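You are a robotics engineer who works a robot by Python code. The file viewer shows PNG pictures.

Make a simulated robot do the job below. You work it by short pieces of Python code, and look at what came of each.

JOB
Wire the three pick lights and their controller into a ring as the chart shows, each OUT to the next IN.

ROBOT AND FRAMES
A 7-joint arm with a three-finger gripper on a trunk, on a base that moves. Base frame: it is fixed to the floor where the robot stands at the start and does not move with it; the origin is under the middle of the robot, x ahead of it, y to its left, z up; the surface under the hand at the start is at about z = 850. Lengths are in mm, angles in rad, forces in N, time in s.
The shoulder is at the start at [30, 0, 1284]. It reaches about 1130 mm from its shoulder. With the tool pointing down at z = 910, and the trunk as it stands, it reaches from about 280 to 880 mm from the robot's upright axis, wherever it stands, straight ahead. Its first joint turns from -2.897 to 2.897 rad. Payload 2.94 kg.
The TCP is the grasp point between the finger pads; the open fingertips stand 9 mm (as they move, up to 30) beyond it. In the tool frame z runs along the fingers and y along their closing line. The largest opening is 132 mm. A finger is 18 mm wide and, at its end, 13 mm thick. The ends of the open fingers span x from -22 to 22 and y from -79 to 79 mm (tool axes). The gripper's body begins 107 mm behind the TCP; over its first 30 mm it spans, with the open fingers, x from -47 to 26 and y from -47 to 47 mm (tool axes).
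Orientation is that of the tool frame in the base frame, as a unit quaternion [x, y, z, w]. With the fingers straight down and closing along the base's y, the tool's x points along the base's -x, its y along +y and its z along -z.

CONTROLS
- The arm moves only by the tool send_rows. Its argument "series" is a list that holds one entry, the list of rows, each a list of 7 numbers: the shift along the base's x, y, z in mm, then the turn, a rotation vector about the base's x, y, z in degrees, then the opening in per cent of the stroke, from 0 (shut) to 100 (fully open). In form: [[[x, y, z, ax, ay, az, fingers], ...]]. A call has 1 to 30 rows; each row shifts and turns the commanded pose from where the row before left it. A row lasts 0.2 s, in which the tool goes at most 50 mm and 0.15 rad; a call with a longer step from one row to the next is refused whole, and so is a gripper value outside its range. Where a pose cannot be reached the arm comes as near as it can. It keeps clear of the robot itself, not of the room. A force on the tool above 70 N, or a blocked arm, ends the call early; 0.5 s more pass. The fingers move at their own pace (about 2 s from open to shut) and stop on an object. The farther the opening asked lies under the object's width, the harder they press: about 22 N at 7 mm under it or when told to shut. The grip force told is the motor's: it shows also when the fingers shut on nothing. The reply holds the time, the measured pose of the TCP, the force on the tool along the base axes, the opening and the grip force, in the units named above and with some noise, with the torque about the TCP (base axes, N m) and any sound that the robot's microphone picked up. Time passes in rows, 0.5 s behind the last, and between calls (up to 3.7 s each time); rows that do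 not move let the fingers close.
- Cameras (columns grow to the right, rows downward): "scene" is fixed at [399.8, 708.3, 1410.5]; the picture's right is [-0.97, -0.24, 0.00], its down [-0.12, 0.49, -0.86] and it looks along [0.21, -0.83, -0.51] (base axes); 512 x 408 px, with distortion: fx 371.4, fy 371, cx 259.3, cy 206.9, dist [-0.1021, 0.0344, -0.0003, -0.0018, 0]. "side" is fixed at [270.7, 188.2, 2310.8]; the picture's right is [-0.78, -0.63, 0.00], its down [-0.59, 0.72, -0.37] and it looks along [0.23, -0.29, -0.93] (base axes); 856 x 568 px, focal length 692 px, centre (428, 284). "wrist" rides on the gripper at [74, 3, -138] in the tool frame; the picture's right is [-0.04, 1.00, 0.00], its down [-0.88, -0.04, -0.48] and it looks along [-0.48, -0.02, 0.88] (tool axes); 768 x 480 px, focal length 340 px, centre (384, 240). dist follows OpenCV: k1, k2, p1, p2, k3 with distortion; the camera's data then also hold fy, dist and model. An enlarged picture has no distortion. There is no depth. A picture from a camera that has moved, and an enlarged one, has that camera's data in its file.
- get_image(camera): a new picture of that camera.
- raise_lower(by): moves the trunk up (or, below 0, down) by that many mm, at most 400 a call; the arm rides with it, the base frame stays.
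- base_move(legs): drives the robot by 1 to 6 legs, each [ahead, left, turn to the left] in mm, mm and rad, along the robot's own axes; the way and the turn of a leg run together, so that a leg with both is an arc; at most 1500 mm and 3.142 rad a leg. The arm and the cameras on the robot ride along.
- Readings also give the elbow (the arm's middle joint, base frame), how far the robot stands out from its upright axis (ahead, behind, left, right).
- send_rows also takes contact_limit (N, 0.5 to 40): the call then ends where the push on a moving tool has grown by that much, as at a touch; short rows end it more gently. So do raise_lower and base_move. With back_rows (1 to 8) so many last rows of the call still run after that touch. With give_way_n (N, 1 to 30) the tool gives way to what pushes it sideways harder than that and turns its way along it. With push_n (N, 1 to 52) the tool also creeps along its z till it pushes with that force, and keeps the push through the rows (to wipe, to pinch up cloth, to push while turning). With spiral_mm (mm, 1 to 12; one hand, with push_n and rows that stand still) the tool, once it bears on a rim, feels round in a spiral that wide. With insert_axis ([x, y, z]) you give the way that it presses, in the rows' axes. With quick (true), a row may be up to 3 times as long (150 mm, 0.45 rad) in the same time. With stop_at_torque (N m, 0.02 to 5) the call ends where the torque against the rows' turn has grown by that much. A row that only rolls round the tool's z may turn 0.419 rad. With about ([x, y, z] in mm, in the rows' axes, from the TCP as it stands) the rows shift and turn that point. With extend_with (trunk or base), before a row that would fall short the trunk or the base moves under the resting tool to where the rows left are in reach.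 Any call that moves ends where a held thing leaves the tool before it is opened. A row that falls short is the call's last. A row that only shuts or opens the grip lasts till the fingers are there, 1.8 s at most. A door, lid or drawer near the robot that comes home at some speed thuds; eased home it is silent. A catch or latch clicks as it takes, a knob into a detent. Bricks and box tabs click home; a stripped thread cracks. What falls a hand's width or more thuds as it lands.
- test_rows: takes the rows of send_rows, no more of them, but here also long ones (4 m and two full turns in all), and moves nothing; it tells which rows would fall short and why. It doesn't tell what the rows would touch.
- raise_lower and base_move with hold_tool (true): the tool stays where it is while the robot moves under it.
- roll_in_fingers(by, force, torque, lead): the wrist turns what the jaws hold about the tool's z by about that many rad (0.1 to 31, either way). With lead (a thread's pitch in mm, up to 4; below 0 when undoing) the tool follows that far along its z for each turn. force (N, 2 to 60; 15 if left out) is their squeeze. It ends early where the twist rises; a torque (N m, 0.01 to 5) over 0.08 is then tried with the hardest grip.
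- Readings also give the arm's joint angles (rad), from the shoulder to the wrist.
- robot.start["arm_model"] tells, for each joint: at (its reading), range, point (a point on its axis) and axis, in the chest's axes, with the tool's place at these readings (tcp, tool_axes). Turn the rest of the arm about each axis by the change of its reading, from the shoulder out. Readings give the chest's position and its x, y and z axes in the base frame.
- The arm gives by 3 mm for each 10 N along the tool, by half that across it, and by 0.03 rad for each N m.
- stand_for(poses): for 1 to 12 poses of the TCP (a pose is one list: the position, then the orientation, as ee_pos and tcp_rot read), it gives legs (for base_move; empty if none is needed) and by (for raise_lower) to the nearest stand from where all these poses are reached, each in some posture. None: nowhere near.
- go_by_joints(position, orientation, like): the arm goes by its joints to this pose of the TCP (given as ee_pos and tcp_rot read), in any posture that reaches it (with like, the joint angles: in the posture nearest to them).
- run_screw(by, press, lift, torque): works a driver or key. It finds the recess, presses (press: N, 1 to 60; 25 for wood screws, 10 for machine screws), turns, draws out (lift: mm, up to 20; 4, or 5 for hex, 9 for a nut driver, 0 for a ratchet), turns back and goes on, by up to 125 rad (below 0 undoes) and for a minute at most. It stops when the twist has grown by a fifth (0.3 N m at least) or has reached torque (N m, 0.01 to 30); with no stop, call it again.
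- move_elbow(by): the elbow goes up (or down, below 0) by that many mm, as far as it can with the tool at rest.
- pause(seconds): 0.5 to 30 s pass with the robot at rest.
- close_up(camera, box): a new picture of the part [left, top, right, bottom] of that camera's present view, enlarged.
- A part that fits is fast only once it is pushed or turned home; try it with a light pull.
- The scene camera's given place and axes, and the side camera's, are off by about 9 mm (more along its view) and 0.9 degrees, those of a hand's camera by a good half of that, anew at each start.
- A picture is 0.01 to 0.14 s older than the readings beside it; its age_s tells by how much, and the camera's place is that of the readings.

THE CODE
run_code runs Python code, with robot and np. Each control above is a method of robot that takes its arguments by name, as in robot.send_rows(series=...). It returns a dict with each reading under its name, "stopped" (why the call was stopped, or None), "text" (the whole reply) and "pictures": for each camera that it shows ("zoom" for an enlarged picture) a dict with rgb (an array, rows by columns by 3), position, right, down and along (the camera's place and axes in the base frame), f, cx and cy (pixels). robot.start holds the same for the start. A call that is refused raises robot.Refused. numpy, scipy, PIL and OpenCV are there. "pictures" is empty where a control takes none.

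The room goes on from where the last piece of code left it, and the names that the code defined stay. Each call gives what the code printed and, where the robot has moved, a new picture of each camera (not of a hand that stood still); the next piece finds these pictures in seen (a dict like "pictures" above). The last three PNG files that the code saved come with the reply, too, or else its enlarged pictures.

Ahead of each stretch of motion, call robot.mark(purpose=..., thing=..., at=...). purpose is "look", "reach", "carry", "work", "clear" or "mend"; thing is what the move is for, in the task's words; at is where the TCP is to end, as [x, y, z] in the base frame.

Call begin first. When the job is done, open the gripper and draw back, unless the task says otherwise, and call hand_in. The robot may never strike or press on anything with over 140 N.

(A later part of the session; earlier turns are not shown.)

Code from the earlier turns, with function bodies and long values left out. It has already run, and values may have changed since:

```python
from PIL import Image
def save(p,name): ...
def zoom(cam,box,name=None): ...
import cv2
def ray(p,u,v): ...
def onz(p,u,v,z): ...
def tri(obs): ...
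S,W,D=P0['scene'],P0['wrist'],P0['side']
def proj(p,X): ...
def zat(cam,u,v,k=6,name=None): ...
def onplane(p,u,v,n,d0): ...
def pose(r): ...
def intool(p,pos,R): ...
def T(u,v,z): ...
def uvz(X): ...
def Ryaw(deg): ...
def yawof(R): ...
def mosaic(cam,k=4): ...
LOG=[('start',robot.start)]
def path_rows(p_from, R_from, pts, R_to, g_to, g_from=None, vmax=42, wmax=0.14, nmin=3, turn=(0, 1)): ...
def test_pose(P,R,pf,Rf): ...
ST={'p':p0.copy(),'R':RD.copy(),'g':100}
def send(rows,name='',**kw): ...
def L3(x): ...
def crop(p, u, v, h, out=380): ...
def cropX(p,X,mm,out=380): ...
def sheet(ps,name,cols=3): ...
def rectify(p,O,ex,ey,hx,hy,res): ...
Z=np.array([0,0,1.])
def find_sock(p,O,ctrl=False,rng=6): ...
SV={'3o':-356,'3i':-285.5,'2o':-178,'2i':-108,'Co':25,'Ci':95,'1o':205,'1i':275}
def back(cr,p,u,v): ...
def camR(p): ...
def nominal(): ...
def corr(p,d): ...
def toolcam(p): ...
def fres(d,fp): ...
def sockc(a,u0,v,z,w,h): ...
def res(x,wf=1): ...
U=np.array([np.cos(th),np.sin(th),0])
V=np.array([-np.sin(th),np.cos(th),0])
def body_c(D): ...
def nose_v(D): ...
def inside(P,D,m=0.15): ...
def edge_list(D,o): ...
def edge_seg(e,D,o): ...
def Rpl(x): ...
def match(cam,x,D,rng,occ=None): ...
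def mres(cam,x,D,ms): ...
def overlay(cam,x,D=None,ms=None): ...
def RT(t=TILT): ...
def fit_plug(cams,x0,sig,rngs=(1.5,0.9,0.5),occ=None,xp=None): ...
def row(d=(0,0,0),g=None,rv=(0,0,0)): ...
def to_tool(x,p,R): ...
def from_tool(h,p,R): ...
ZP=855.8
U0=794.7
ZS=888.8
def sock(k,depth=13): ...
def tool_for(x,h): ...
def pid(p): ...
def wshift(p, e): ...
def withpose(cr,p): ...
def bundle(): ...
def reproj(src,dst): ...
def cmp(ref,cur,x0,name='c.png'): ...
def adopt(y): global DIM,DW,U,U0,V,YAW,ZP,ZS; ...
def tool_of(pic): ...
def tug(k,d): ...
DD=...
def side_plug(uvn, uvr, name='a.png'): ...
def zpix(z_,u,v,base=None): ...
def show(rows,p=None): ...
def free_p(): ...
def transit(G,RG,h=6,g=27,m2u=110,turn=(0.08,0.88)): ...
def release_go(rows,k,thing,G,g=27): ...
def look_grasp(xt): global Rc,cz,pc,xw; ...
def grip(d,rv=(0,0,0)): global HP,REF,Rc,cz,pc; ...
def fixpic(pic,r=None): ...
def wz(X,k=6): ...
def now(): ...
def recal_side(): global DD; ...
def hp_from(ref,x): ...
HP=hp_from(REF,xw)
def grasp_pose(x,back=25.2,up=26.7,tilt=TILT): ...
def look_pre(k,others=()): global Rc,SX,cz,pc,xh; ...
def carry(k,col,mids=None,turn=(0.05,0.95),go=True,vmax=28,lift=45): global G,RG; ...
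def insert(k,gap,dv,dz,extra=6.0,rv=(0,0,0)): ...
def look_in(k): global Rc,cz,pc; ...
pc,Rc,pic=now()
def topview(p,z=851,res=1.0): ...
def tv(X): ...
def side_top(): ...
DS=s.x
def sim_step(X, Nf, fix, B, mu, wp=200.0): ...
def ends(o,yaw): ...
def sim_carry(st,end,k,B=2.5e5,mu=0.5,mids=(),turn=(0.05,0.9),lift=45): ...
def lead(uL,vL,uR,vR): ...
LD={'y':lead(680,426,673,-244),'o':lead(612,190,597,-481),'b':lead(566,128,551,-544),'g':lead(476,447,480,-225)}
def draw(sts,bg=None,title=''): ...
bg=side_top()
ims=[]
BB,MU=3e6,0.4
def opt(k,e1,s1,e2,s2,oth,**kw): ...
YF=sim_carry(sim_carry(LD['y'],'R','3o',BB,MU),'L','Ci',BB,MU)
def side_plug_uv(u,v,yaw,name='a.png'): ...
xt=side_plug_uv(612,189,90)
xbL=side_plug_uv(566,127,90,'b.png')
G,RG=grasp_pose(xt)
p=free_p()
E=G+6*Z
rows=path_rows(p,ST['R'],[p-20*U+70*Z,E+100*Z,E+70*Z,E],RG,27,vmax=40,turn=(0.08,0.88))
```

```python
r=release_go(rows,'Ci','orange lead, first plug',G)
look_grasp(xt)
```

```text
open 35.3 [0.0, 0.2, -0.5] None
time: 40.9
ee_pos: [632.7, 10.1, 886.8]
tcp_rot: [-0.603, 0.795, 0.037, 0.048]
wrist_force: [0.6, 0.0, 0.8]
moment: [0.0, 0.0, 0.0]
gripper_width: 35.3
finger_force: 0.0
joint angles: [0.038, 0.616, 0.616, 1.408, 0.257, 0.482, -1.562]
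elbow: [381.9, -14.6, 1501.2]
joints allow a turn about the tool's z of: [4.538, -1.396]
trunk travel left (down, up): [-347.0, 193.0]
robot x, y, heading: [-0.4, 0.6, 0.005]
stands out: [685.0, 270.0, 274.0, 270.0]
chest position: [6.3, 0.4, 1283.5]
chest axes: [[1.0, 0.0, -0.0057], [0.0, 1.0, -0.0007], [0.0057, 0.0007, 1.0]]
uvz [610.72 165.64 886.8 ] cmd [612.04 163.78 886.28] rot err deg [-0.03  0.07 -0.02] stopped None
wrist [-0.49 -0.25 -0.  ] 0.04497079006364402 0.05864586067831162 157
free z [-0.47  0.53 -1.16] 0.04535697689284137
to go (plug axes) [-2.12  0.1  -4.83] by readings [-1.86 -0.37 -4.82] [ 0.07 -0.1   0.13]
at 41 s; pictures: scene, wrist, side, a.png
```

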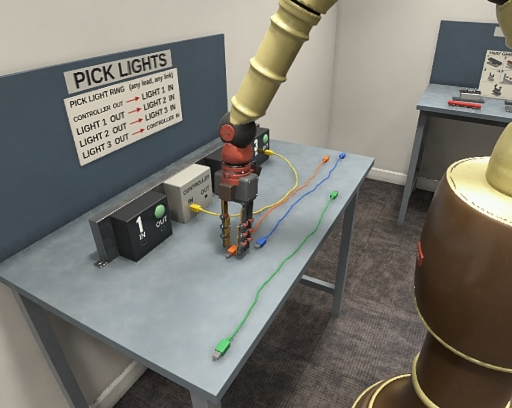

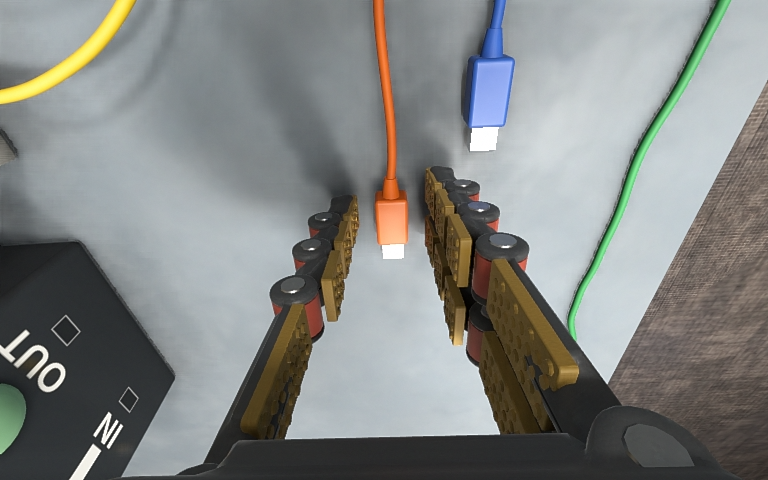

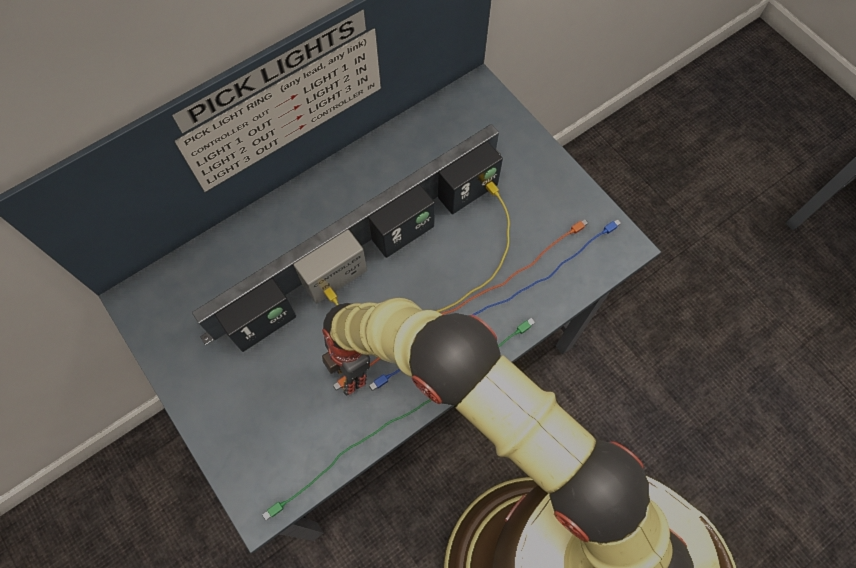

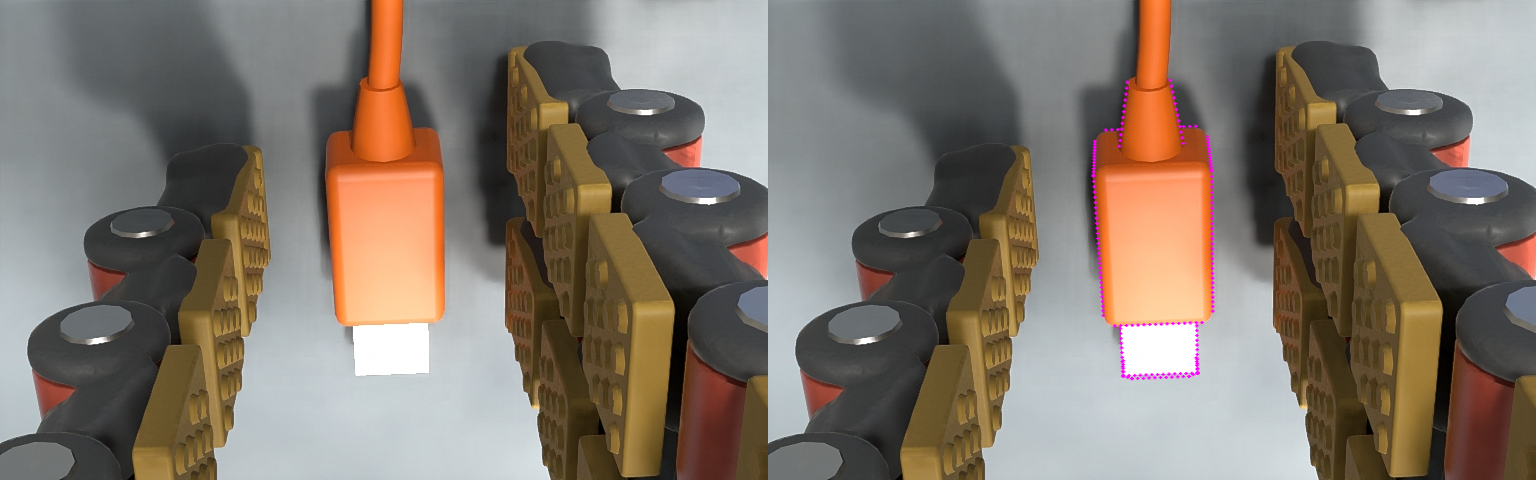

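```python
def grip_ok(r): return 16.3<r['gripper_width']<17.6 and -23.6<HP[0][0]<-20.8 and abs(HP[0][1]-0.4)<0.6
r=grip([-1.9,0,-4.8])
Image.open('a.png').save('b.png')
if grip_ok(r):
    r=carry('1o','orange',turn=(0.1,0.9),lift=55)
    look_pre('1o',['1i'])
```

```text
time: 42.6
ee_pos: [632.6, 7.7, 884.5]
tcp_rot: [-0.602, 0.796, 0.037, 0.046]
wrist_force: [-0.2, 0.5, -0.1]
mean force: [-0.22, 0.37, 0.53]
moment: [-0.03, 0.0, 0.01]
gripper_width: 17.2
finger_force: 22.2
joint angles: [0.042, 0.625, 0.618, 1.403, 0.257, 0.48, -1.566]
elbow: [386.0, -13.4, 1497.5]
joints allow a turn about the tool's z of: [4.538, -1.396]
trunk travel left (down, up): [-347.0, 193.0]
robot x, y, heading: [-0.4, 0.6, 0.005]
stands out: [686.0, 270.0, 274.0, 270.0]
chest position: [6.3, 0.3, 1283.5]
chest axes: [[1.0, 0.0, -0.0057], [0.0, 1.0, -0.0007], [0.0057, 0.0007, 1.0]]
uvz [611.21 163.29 884.5 ] cmd [611.99 161.88 881.48] rot err deg [-0.17  0.26 -0.17] stopped None
fit [611.34 189.38 855.28] 88.30316553378874 0.0972318812379115 157
free z [611.32 188.85 856.01] 0.06720044100738577
in hand [-22.43   0.44  32.11] [-0.21 -0.18 -0.21] z cam/read 884.5 884.5
[[611. 611. 612. 615. 622. 631. 641. 651. 662. 673. 684. 695. 706. 718. 729. 737. 743. 747. 748.]
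 [163. 163. 164. 166. 170. 175. 180. 186. 191. 196. 200. 204. 207. 210. 212. 214. 214. 214. 214.]
 [886. 889. 896. 904. 912. 918. 921. 923. 924. 924. 924. 923. 922. 921. 920. 919. 918. 918. 918.]
 [ -0.  -0.  -0.  -2.  -9. -17. -25. -33. -40. -48. -56. -64. -71. -79. -86. -88. -88. -88. -88.]]
time: 47.3
ee_pos: [777.0, 21.9, 917.1]
tcp_rot: [0.121, 0.991, -0.008, 0.061]
wrist_force: [-0.7, 0.6, -0.6]
moment: [-0.02, -0.02, 0.0]
gripper_width: 17.2
finger_force: 22.1
joint angles: [-0.042, 0.852, 0.407, 1.122, -0.059, 0.637, 0.33]
elbow: [421.3, 19.0, 1459.4]
joints allow a turn about the tool's z of: [2.618, -3.316]
trunk travel left (down, up): [-347.0, 193.0]
robot x, y, heading: [-0.4, 0.6, 0.005]
stands out: [813.0, 270.0, 275.0, 270.0]
chest position: [8.2, 1.0, 1282.8]
chest axes: [[1.0, 0.0, -0.0067], [0.0, 1.0, -0.0012], [0.0067, 0.0012, 1.0]]
uvz [747.66 212.63 917.1 ] cmd [749.09 212.66 914.83] rot err deg [-0.07 -0.03 -0.  ] stopped None
tip - socket [-8.54 -1.54 -0.21] ypr [ 0.12 -0.21 -0.32]
socket seen 0.86 [ 0.   -0.26 -0.46] w 13.643739382005107 13.634816102133875 h 9.813511104932894
1i 0.88 [ 0.   -0.15 -0.49]
at 47 s; pictures: scene, wrist, side, b.png, a.png
```

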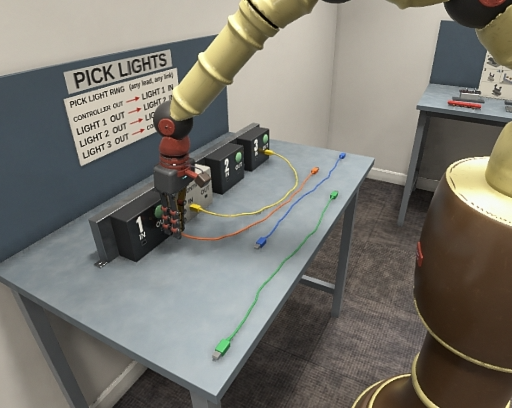

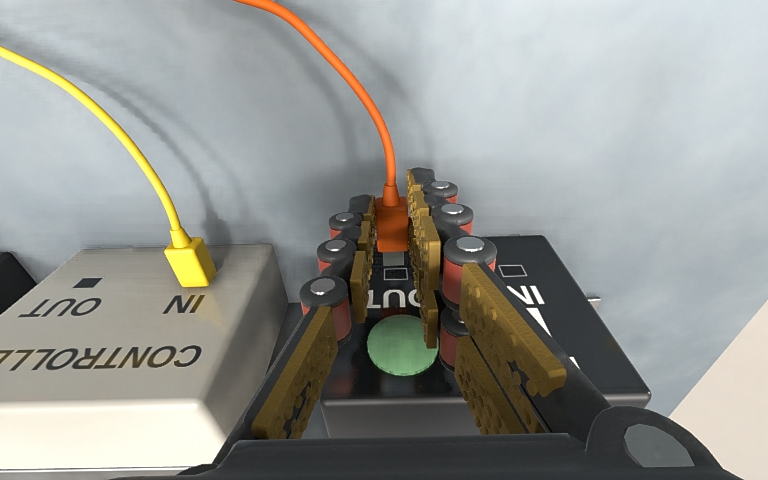

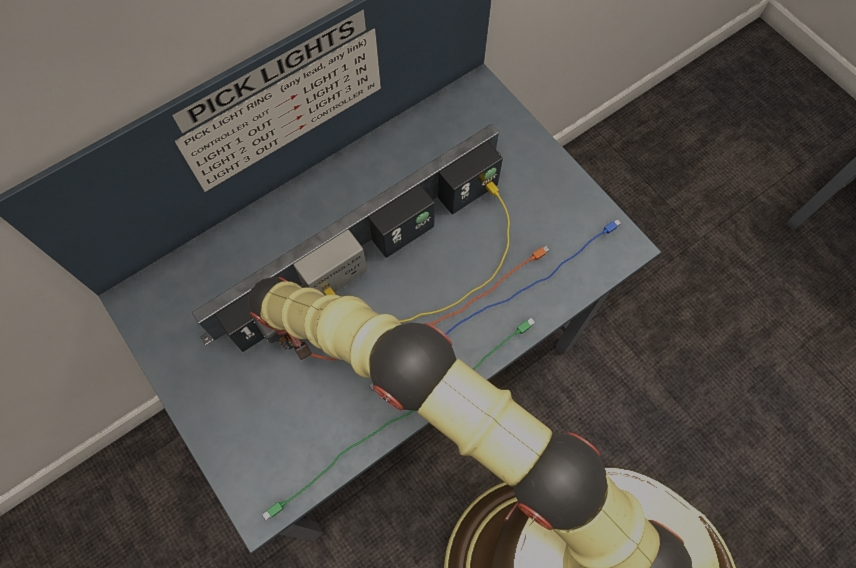

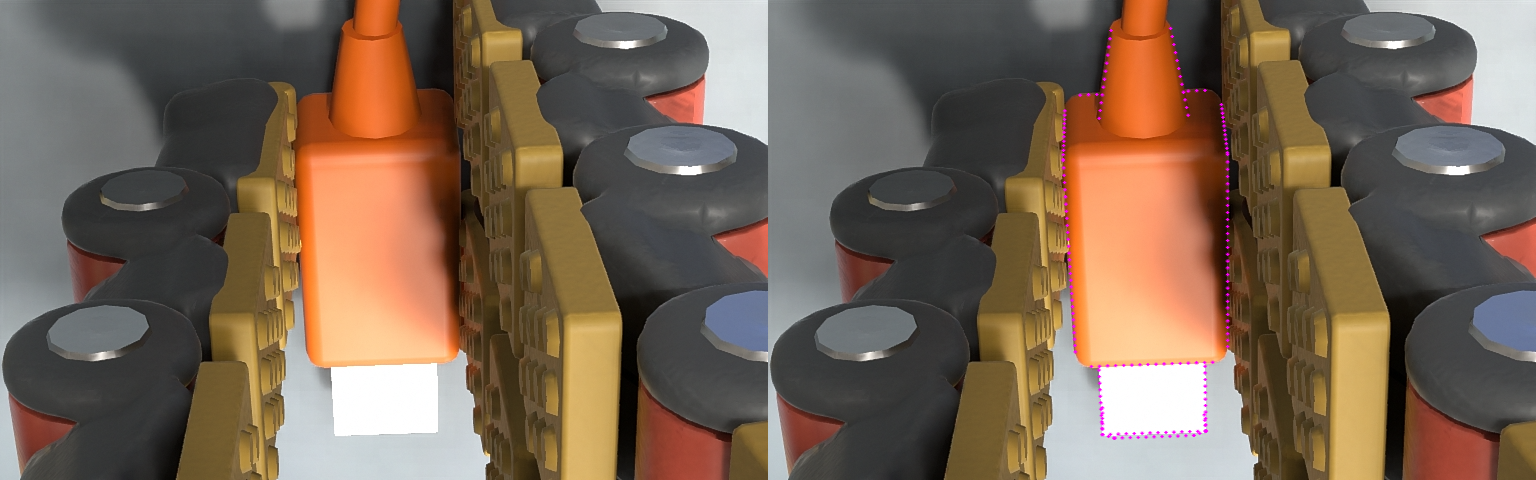

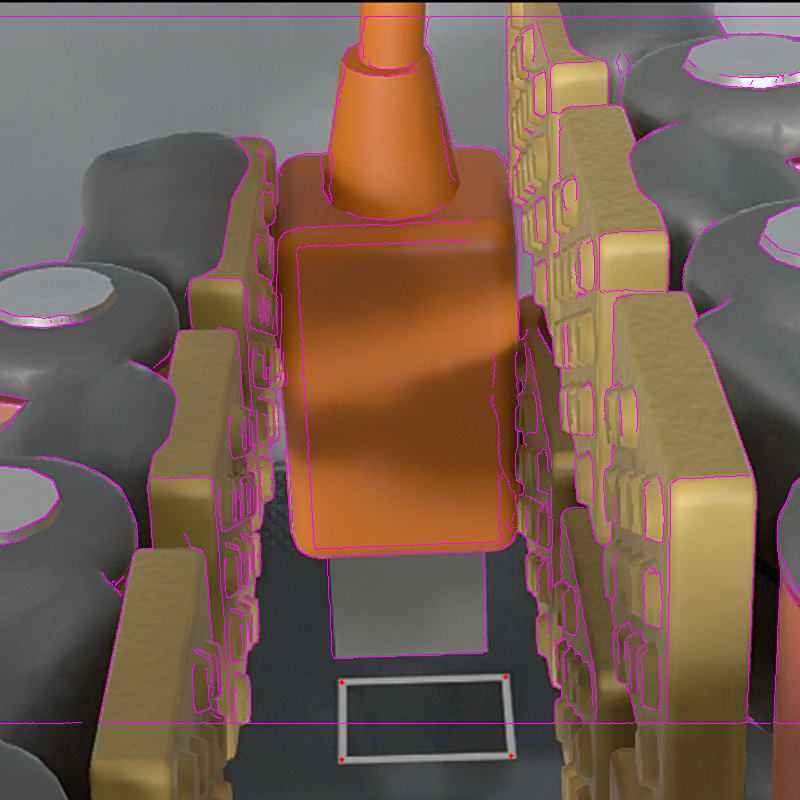

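```python
r=insert('1o',8.8,1.3,-0.5)
look_in('1o')
```

```text
time: 49.9
ee_pos: [799.7, 16.9, 917.7]
tcp_rot: [0.121, 0.991, -0.008, 0.056]
wrist_force: [-13.3, 4.1, 3.3]
moment: [0.09, 0.2, 0.01]
gripper_width: 17.2
finger_force: 21.7
joint angles: [-0.033, 0.93, 0.36, 1.031, -0.047, 0.709, 0.311]
elbow: [435.2, 14.7, 1436.9]
joints allow a turn about the tool's z of: [2.618, -3.316]
trunk travel left (down, up): [-347.0, 193.0]
robot x, y, heading: [-0.4, 0.6, 0.005]
stands out: [836.0, 270.0, 276.0, 270.0]
chest position: [4.7, 2.6, 1283.2]
chest axes: [[1.0, 0.0001, -0.0047], [-0.0001, 1.0, -0.0016], [0.0047, 0.0016, 1.0]]
heard: snap
uvz [770.89 213.37 917.7 ] cmd [776.89 213.96 914.33] rot err deg [-0.01  0.53 -0.01] stopped None
force uvz [-13.9   0.7   3.3]
plug by hand [ 1.41 -0.81  0.08] [-14.13   0.36  -0.32]
at 50 s; pictures: scene, wrist, side, a.png
```

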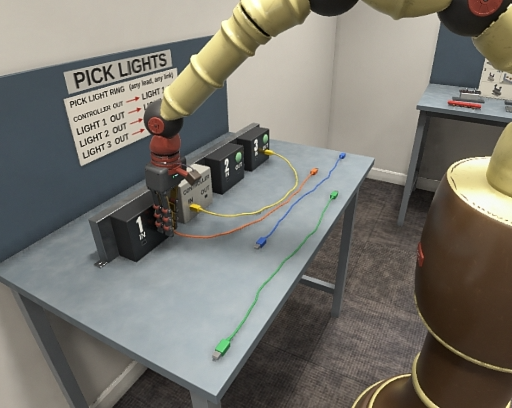

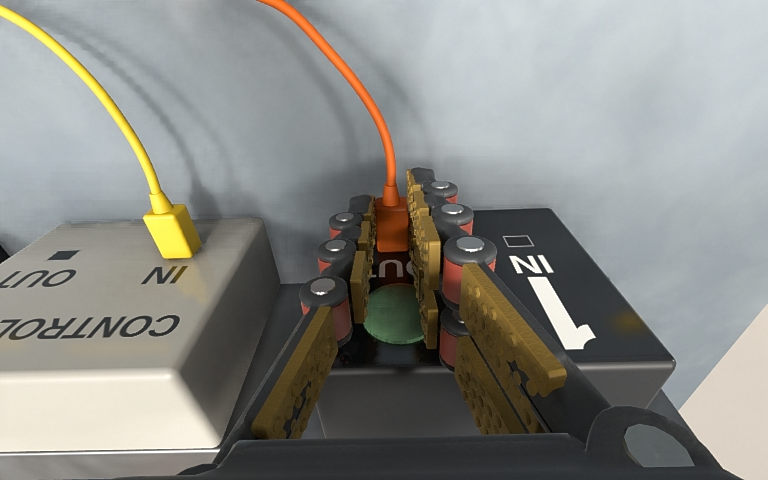

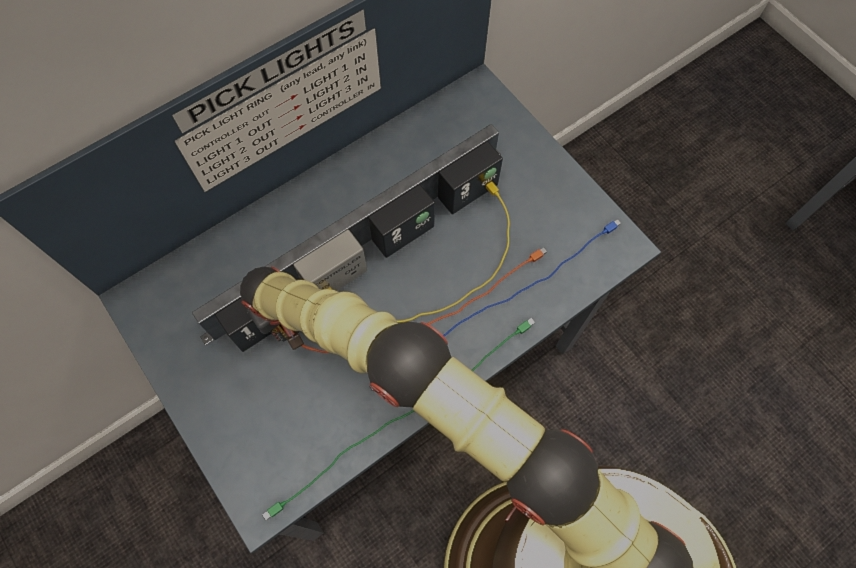

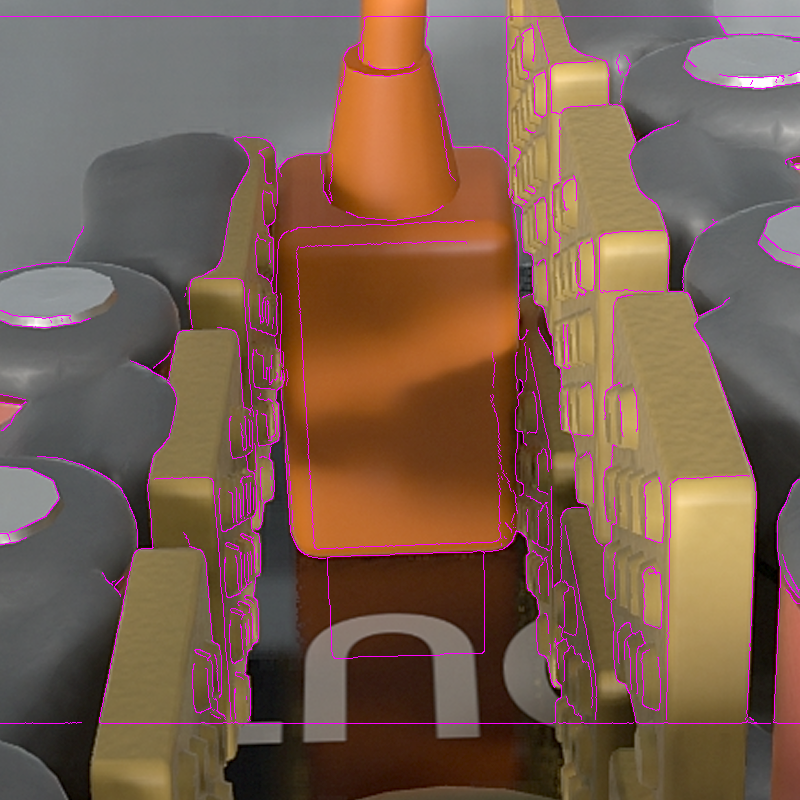

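```python
def tug_auto(k):
    global pc,Rc
    f=-uvz(LOG[-1][1]['wrist_force'])[0]
    r=tug(k,0.5*(f+4.3));pc,Rc,_=now();e=uvz(from_tool(HP,pc,Rc)[:3])-[U0,SV[k],ZS];print('plug by hand',e)
    return r,e
r,e=tug_auto('1o')
z_=corr(zat('scene',*proj(corr(S,DS),xbL[:3]),6),DS)
xx,e_,n=fit_plug([z_],xbL,[5,5,.01,5,.01,.01],rngs=(3,2,1));print(uvz(xx[:3]-xbL[:3]),xx[3]-xbL[3])
Image.fromarray(overlay(z_,xbL)).save('a.png')
sheet([side_top(),topview(corr(zoom('scene',[100,110,370,326]),DS))],'b.png',1)
xt=xbL;G,RG=grasp_pose(xt)
p=free_p();E=G+5*Z
rows=path_rows(p,ST['R'],[p-20*U+80*Z,E+110*Z,E+75*Z,E],RG,27,vmax=40,turn=(0.08,0.88));show(rows,p)
```

```text
time: 51.0
ee_pos: [799.3, 17.0, 917.2]
tcp_rot: [0.121, 0.991, -0.009, 0.063]
wrist_force: [6.2, -1.4, -3.0]
mean force: [4.79, -0.7, -1.82]
moment: [-0.01, -0.06, 0.0]
gripper_width: 17.2
finger_force: 22.4
joint angles: [-0.035, 0.904, 0.377, 1.059, -0.056, 0.672, 0.321]
elbow: [433.4, 14.7, 1445.9]
joints allow a turn about the tool's z of: [2.618, -3.316]
trunk travel left (down, up): [-347.0, 193.0]
robot x, y, heading: [-0.2, 0.5, 0.005]
stands out: [834.0, 270.0, 274.0, 270.0]
chest position: [10.5, 1.7, 1282.4]
chest axes: [[1.0, -0.0003, -0.008], [0.0003, 1.0, -0.001], [0.008, 0.001, 1.0]]
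uvz [770.48 213.37 917.2 ] cmd [767.79 213.96 914.33] rot err deg [-0.22 -0.25 -0.01] stopped None
force uvz [ 4.81  0.5  -1.82] [ 6.35  0.17 -3.  ]
plug by hand [ 1.39 -0.83 -0.06]
[-0.64  2.85 -0.  ] -0.16821420284651367
[[766. 764. 758. 748. 732. 714. 696. 677. 658. 639. 620. 602. 585. 573. 567. 566. 565. 565. 565.]
 [214. 213. 211. 207. 199. 189. 179. 168. 157. 146. 135. 124. 114. 107. 103. 102. 102. 102. 102.]
 [918. 925. 935. 946. 957. 966. 972. 976. 978. 978. 975. 970. 960. 943. 924. 908. 896. 889. 887.]
 [  0.   0.   0.   4.  12.  19.  27.  35.  43.  50.  58.  66.  74.  81.  88.  88.  88.  88.  88.]]
at 51 s; pictures: scene, wrist, side, a.png, b.png
```

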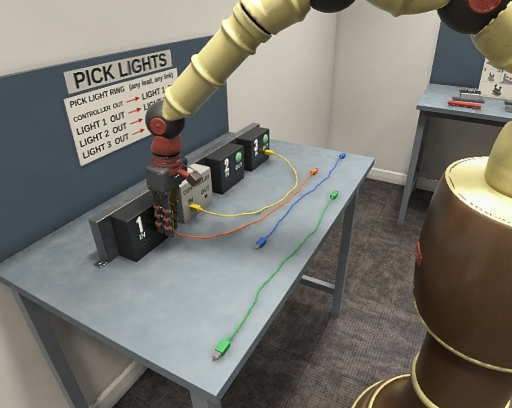

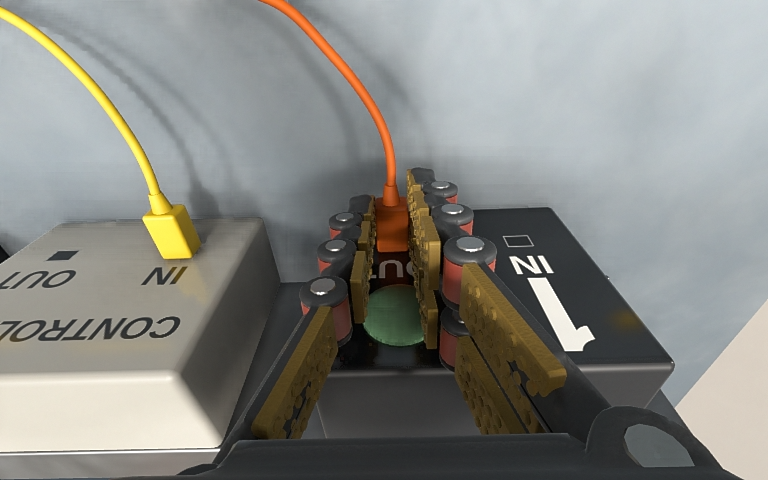

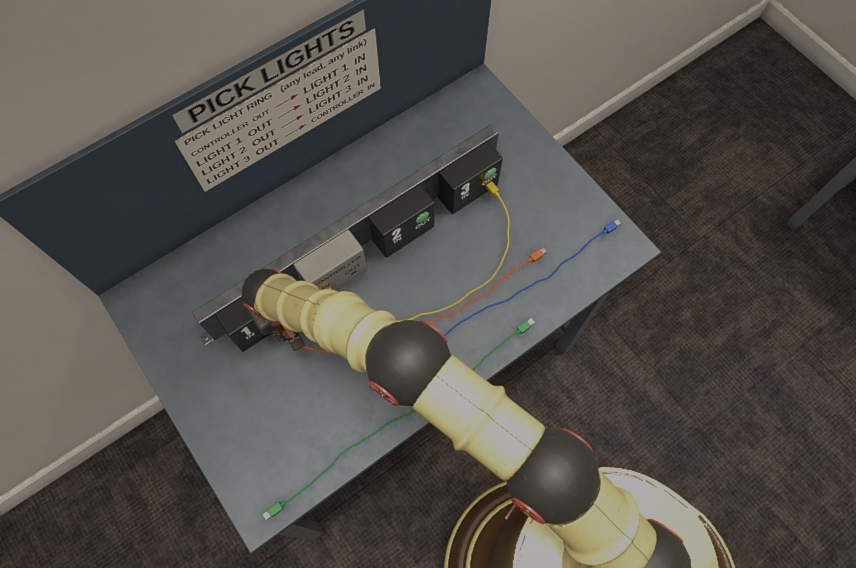

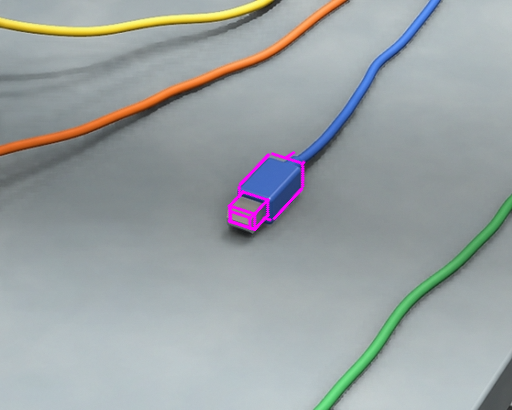

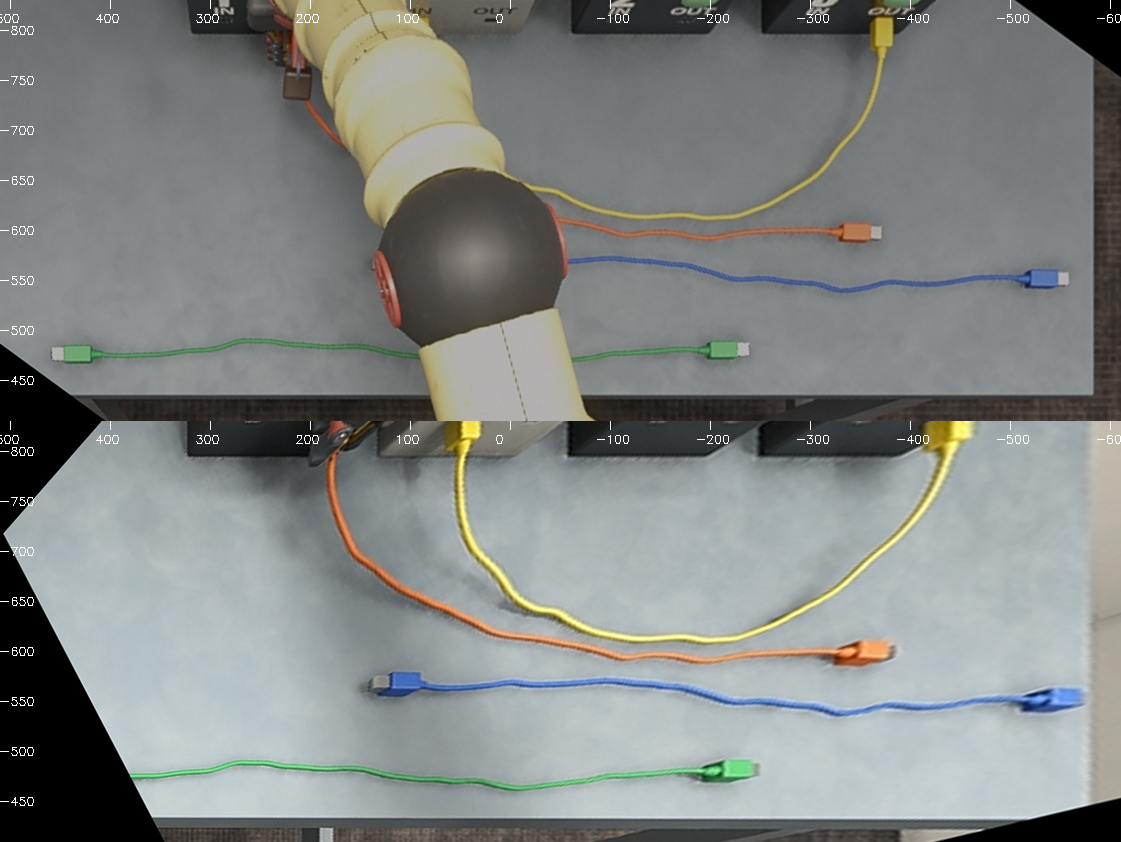

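```python
r=release_go(rows,'1o','blue lead, first plug',G)
look_grasp(xt)
```

```text
open 35.4 [0.5, -0.6, 1.0] None
time: 56.5
ee_pos: [574.9, -41.0, 886.8]
tcp_rot: [-0.603, 0.795, 0.038, 0.047]
wrist_force: [0.4, 0.9, 0.5]
moment: [0.02, -0.01, -0.01]
gripper_width: 35.4
finger_force: 0.1
joint angles: [0.138, 0.503, 0.71, 1.515, 0.311, 0.412, -1.721]
elbow: [360.7, -43.4, 1519.2]
joints allow a turn about the tool's z of: [4.712, -1.222]
trunk travel left (down, up): [-347.0, 193.0]
robot x, y, heading: [-0.4, 0.6, 0.005]
stands out: [630.0, 270.0, 273.0, 270.0]
chest position: [6.8, 0.2, 1282.3]
chest axes: [[1.0, 0.0, -0.0052], [0.0, 1.0, -0.0003], [0.0052, 0.0003, 1.0]]
uvz [567.28 101.88 886.8 ] cmd [566.37 102.18 885.28] rot err deg [-0.01  0.23 -0.05] stopped None
wrist [ 0.09 -0.57 -0.  ] -0.053819257244896335 0.05798777028801596 160
free z [ 0.09  0.11 -1.01] 0.058080791552402485
to go (plug axes) [-0.31  1.85 -4.82] by readings [ 0.26  1.92 -4.82] [-0.01 -0.19  0.06]
at 57 s; pictures: scene, wrist, side, a.png
```

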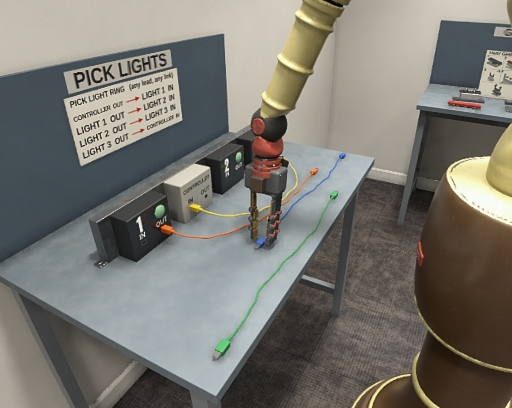

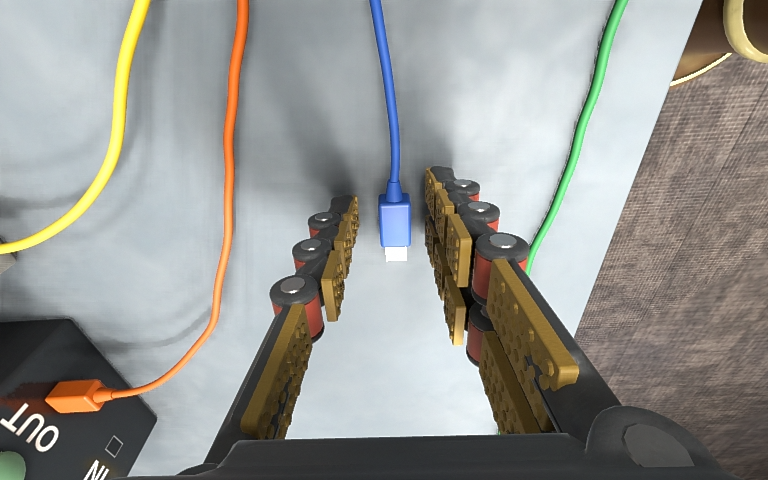

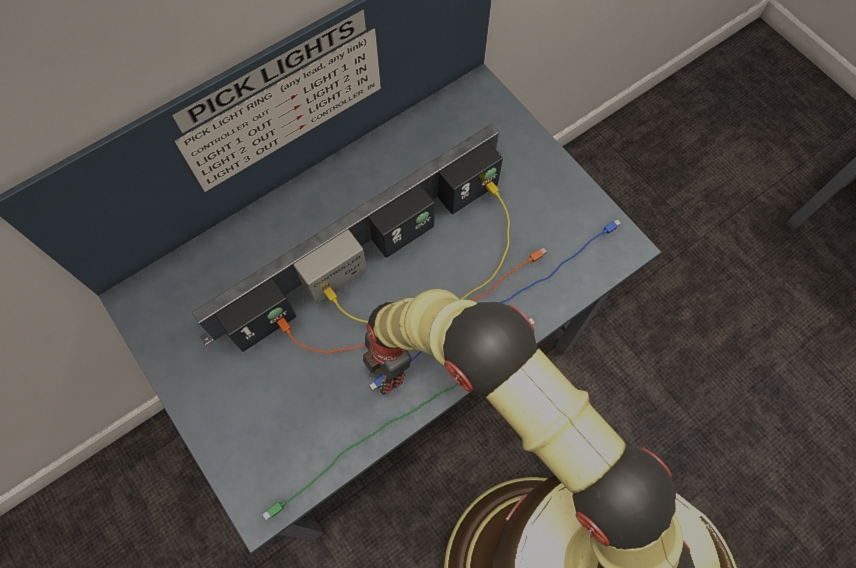

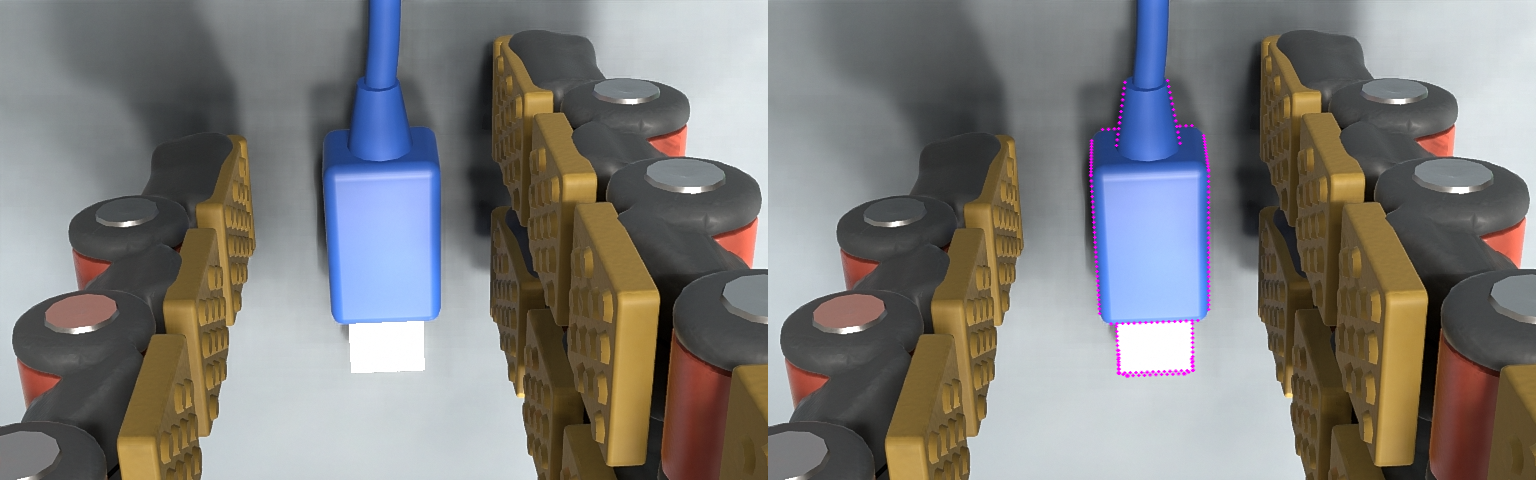

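```python
r=grip([0.1,1.85,-5.1])
Image.open('a.png').save('b.png')
if grip_ok(r):
    r=carry('1i','blue',mids=[T(605,262,925)],turn=(0.15,0.92),lift=50,vmax=30)
    look_pre('1i')
```

```text
time: 58.3
ee_pos: [571.7, -41.7, 883.0]
tcp_rot: [-0.603, 0.795, 0.038, 0.047]
wrist_force: [0.2, -0.3, -0.1]
mean force: [0.18, -0.38, -0.08]
moment: [0.03, 0.04, -0.02]
gripper_width: 17.0
finger_force: 22.6
joint angles: [0.136, 0.508, 0.716, 1.515, 0.316, 0.401, -1.724]
elbow: [360.7, -45.4, 1515.8]
joints allow a turn about the tool's z of: [4.712, -1.222]
trunk travel left (down, up): [-347.0, 193.0]
robot x, y, heading: [-0.4, 0.6, 0.005]
stands out: [628.0, 270.0, 273.0, 270.0]
chest position: [6.7, 0.2, 1282.3]
chest axes: [[1.0, 0.0, -0.0052], [0.0, 1.0, -0.0003], [0.0052, 0.0003, 1.0]]
uvz [564.36 100.41 883.  ] cmd [564.52 102.32 880.18] rot err deg [-0.01  0.23 -0.05] stopped None
fit [564.57 125.92 855.28] 88.02510603509204 0.0589947587301268 156
free z [564.57 125.93 855.27] 0.057342077983178585
in hand [-21.95   0.34  30.62] [-0.53 -0.02 -0.18] z cam/read 883.0 883.0
[[564. 565. 566. 570. 576. 583. 591. 601. 611. 623. 636. 650. 665. 682. 701. 718. 731. 741. 747. 749.]
 [101. 102. 108. 118. 134. 152. 169. 187. 203. 219. 234. 248. 259. 269. 277. 281. 283. 284. 284. 284.]
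 [885. 891. 898. 906. 912. 917. 919. 921. 922. 923. 923. 923. 922. 921. 920. 919. 918. 917. 917. 916.]
 [ -0.  -0.  -0.  -0.  -2. -10. -17. -25. -32. -40. -48. -55. -63. -70. -78. -85. -88. -88. -88. -88.]]
time: 62.6
ee_pos: [794.9, 95.2, 915.6]
tcp_rot: [0.12, 0.991, -0.008, 0.061]
wrist_force: [-0.1, -0.2, -0.3]
moment: [0.0, 0.0, 0.0]
gripper_width: 17.0
finger_force: 22.3
joint angles: [-0.138, 0.92, 0.367, 1.045, -0.072, 0.688, 0.431]
elbow: [431.7, 56.3, 1439.9]
joints allow a turn about the tool's z of: [2.443, -3.316]
trunk travel left (down, up): [-347.0, 193.0]
robot x, y, heading: [-0.4, 0.6, 0.005]
stands out: [830.0, 270.0, 276.0, 270.0]
chest position: [9.0, 2.1, 1282.7]
chest axes: [[1.0, 0.0, -0.007], [0.0, 1.0, -0.0018], [0.007, 0.0018, 1.0]]
uvz [746.95 288.08 915.6 ] cmd [749.06 285.97 913.53] rot err deg [-0.08 -0.03 -0.21] stopped None
tip - socket [-9.9   3.88 -0.3 ] ypr [-0.06 -0.08 -0.21]
socket seen 0.88 [-0.    1.1   0.13] w 13.662561549769025 13.683315228050274 h 9.844841269477211
at 63 s; pictures: scene, wrist, side, b.png, a.png
```

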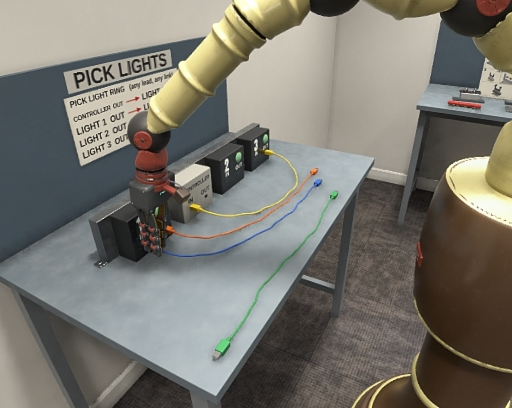

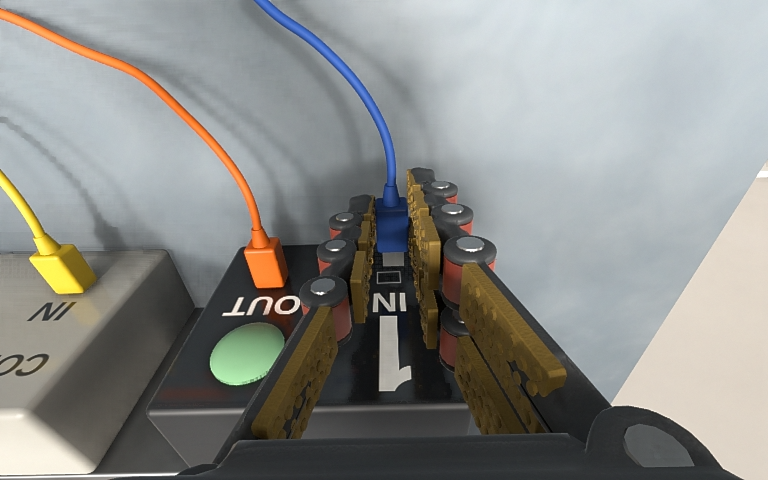

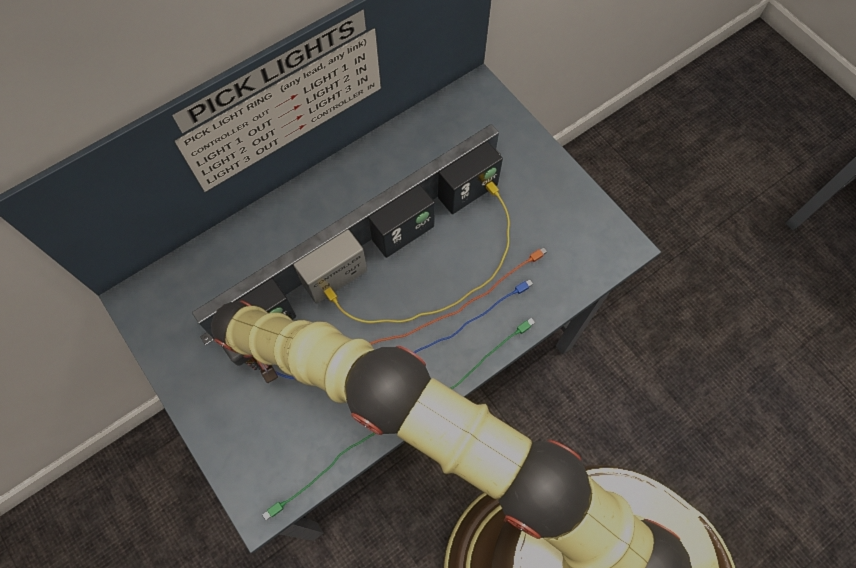

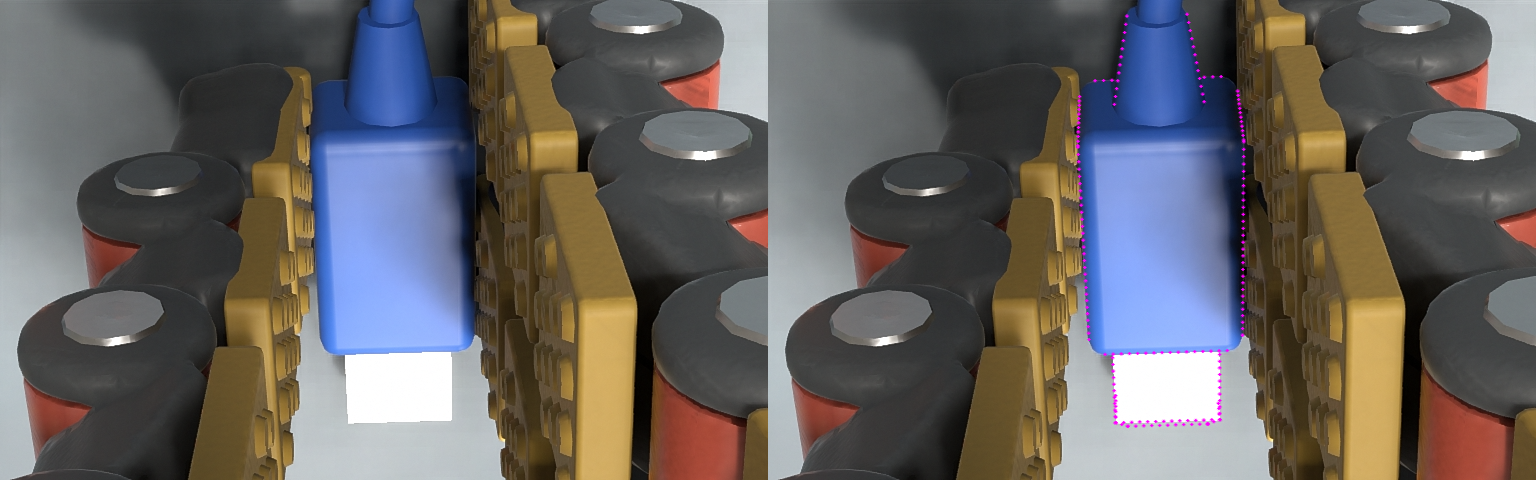

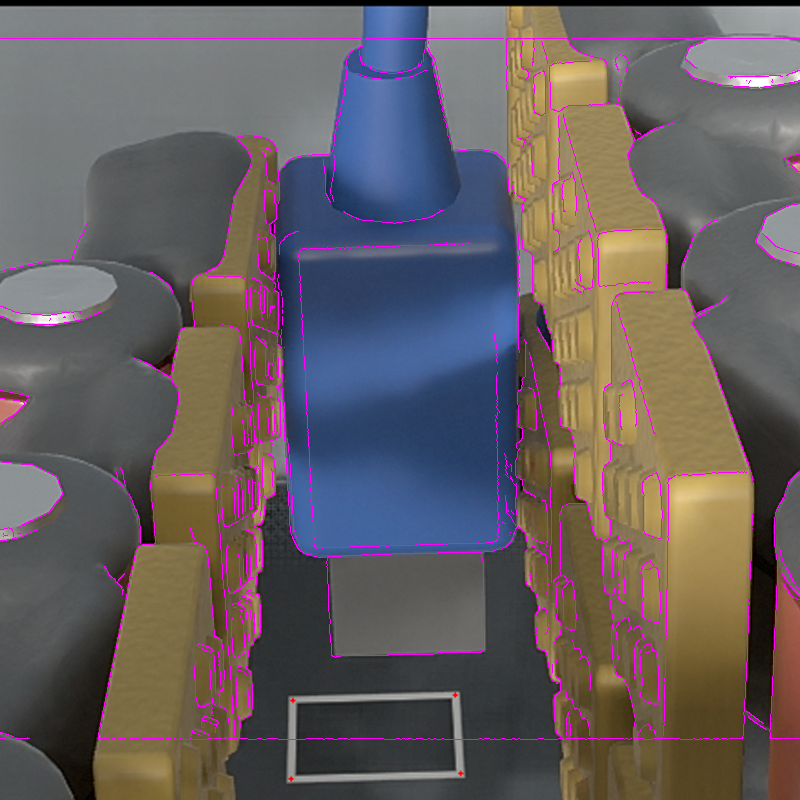

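```python
r=insert('1i',9.9,-2.8,0.4)
look_in('1i')
if r.get('heard') and 'snap' in str(r.get('heard')):
    r,e=tug_auto('1i')
    sheet([side_top(),topview(corr(zoom('scene',[100,110,370,326]),DS))],'b.png',1)
    xt=side_plug_uv(597,-356,-90,'c.png')
```

```text
time: 65.3
ee_pos: [817.2, 85.5, 915.8]
tcp_rot: [0.12, 0.991, -0.006, 0.055]
wrist_force: [-13.9, 5.0, 4.7]
moment: [0.08, 0.2, -0.03]
gripper_width: 17.0
finger_force: 21.8
joint angles: [-0.119, 1.002, 0.316, 0.949, -0.054, 0.766, 0.396]
elbow: [444.3, 49.9, 1419.5]
joints allow a turn about the tool's z of: [2.618, -3.316]
trunk travel left (down, up): [-347.0, 193.0]
robot x, y, heading: [-0.4, 0.6, 0.005]
stands out: [854.0, 270.0, 277.0, 270.0]
chest position: [5.7, 2.7, 1282.2]
chest axes: [[1.0, 0.0001, -0.004], [-0.0001, 1.0, -0.0025], [0.004, 0.0025, 1.0]]
heard: snap
uvz [770.96 284.17 915.8 ] cmd [777.96 283.17 913.93] rot err deg [ 0.23  0.62 -0.2 ] stopped None
force uvz [-14.7    1.42   4.7 ]
plug by hand [ 0.77  0.03 -0.42] [-14.28   0.62  -0.15]
time: 66.3
ee_pos: [816.8, 85.6, 915.3]
tcp_rot: [0.12, 0.991, -0.006, 0.062]
wrist_force: [4.5, 1.8, -2.3]
mean force: [2.85, 1.74, -0.61]
moment: [0.04, -0.04, 0.05]
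gripper_width: 17.0
finger_force: 22.3
joint angles: [-0.122, 0.97, 0.335, 0.983, -0.061, 0.728, 0.405]
elbow: [438.7, 51.1, 1427.7]
joints allow a turn about the tool's z of: [2.443, -3.316]
trunk travel left (down, up): [-347.0, 193.0]
robot x, y, heading: [-0.2, 0.6, 0.005]
stands out: [851.0, 270.0, 276.0, 270.0]
chest position: [10.1, 2.4, 1282.4]
chest axes: [[1.0, -0.0003, -0.0078], [0.0003, 1.0, -0.002], [0.0078, 0.002, 1.0]]
uvz [770.54 284.17 915.3 ] cmd [768.46 283.17 913.93] rot err deg [ 0.13 -0.17 -0.2 ] stopped None
force uvz [ 2.33  2.39 -0.61] [ 3.92  2.85 -2.3 ]
plug by hand [ 0.76  0.11 -0.55]
plug [ 595.95 -356.34  855.28] -92.23542236808716 0.07578922854600248 174
at 66 s; pictures: scene, wrist, side, a.png, b.png, c.png
```

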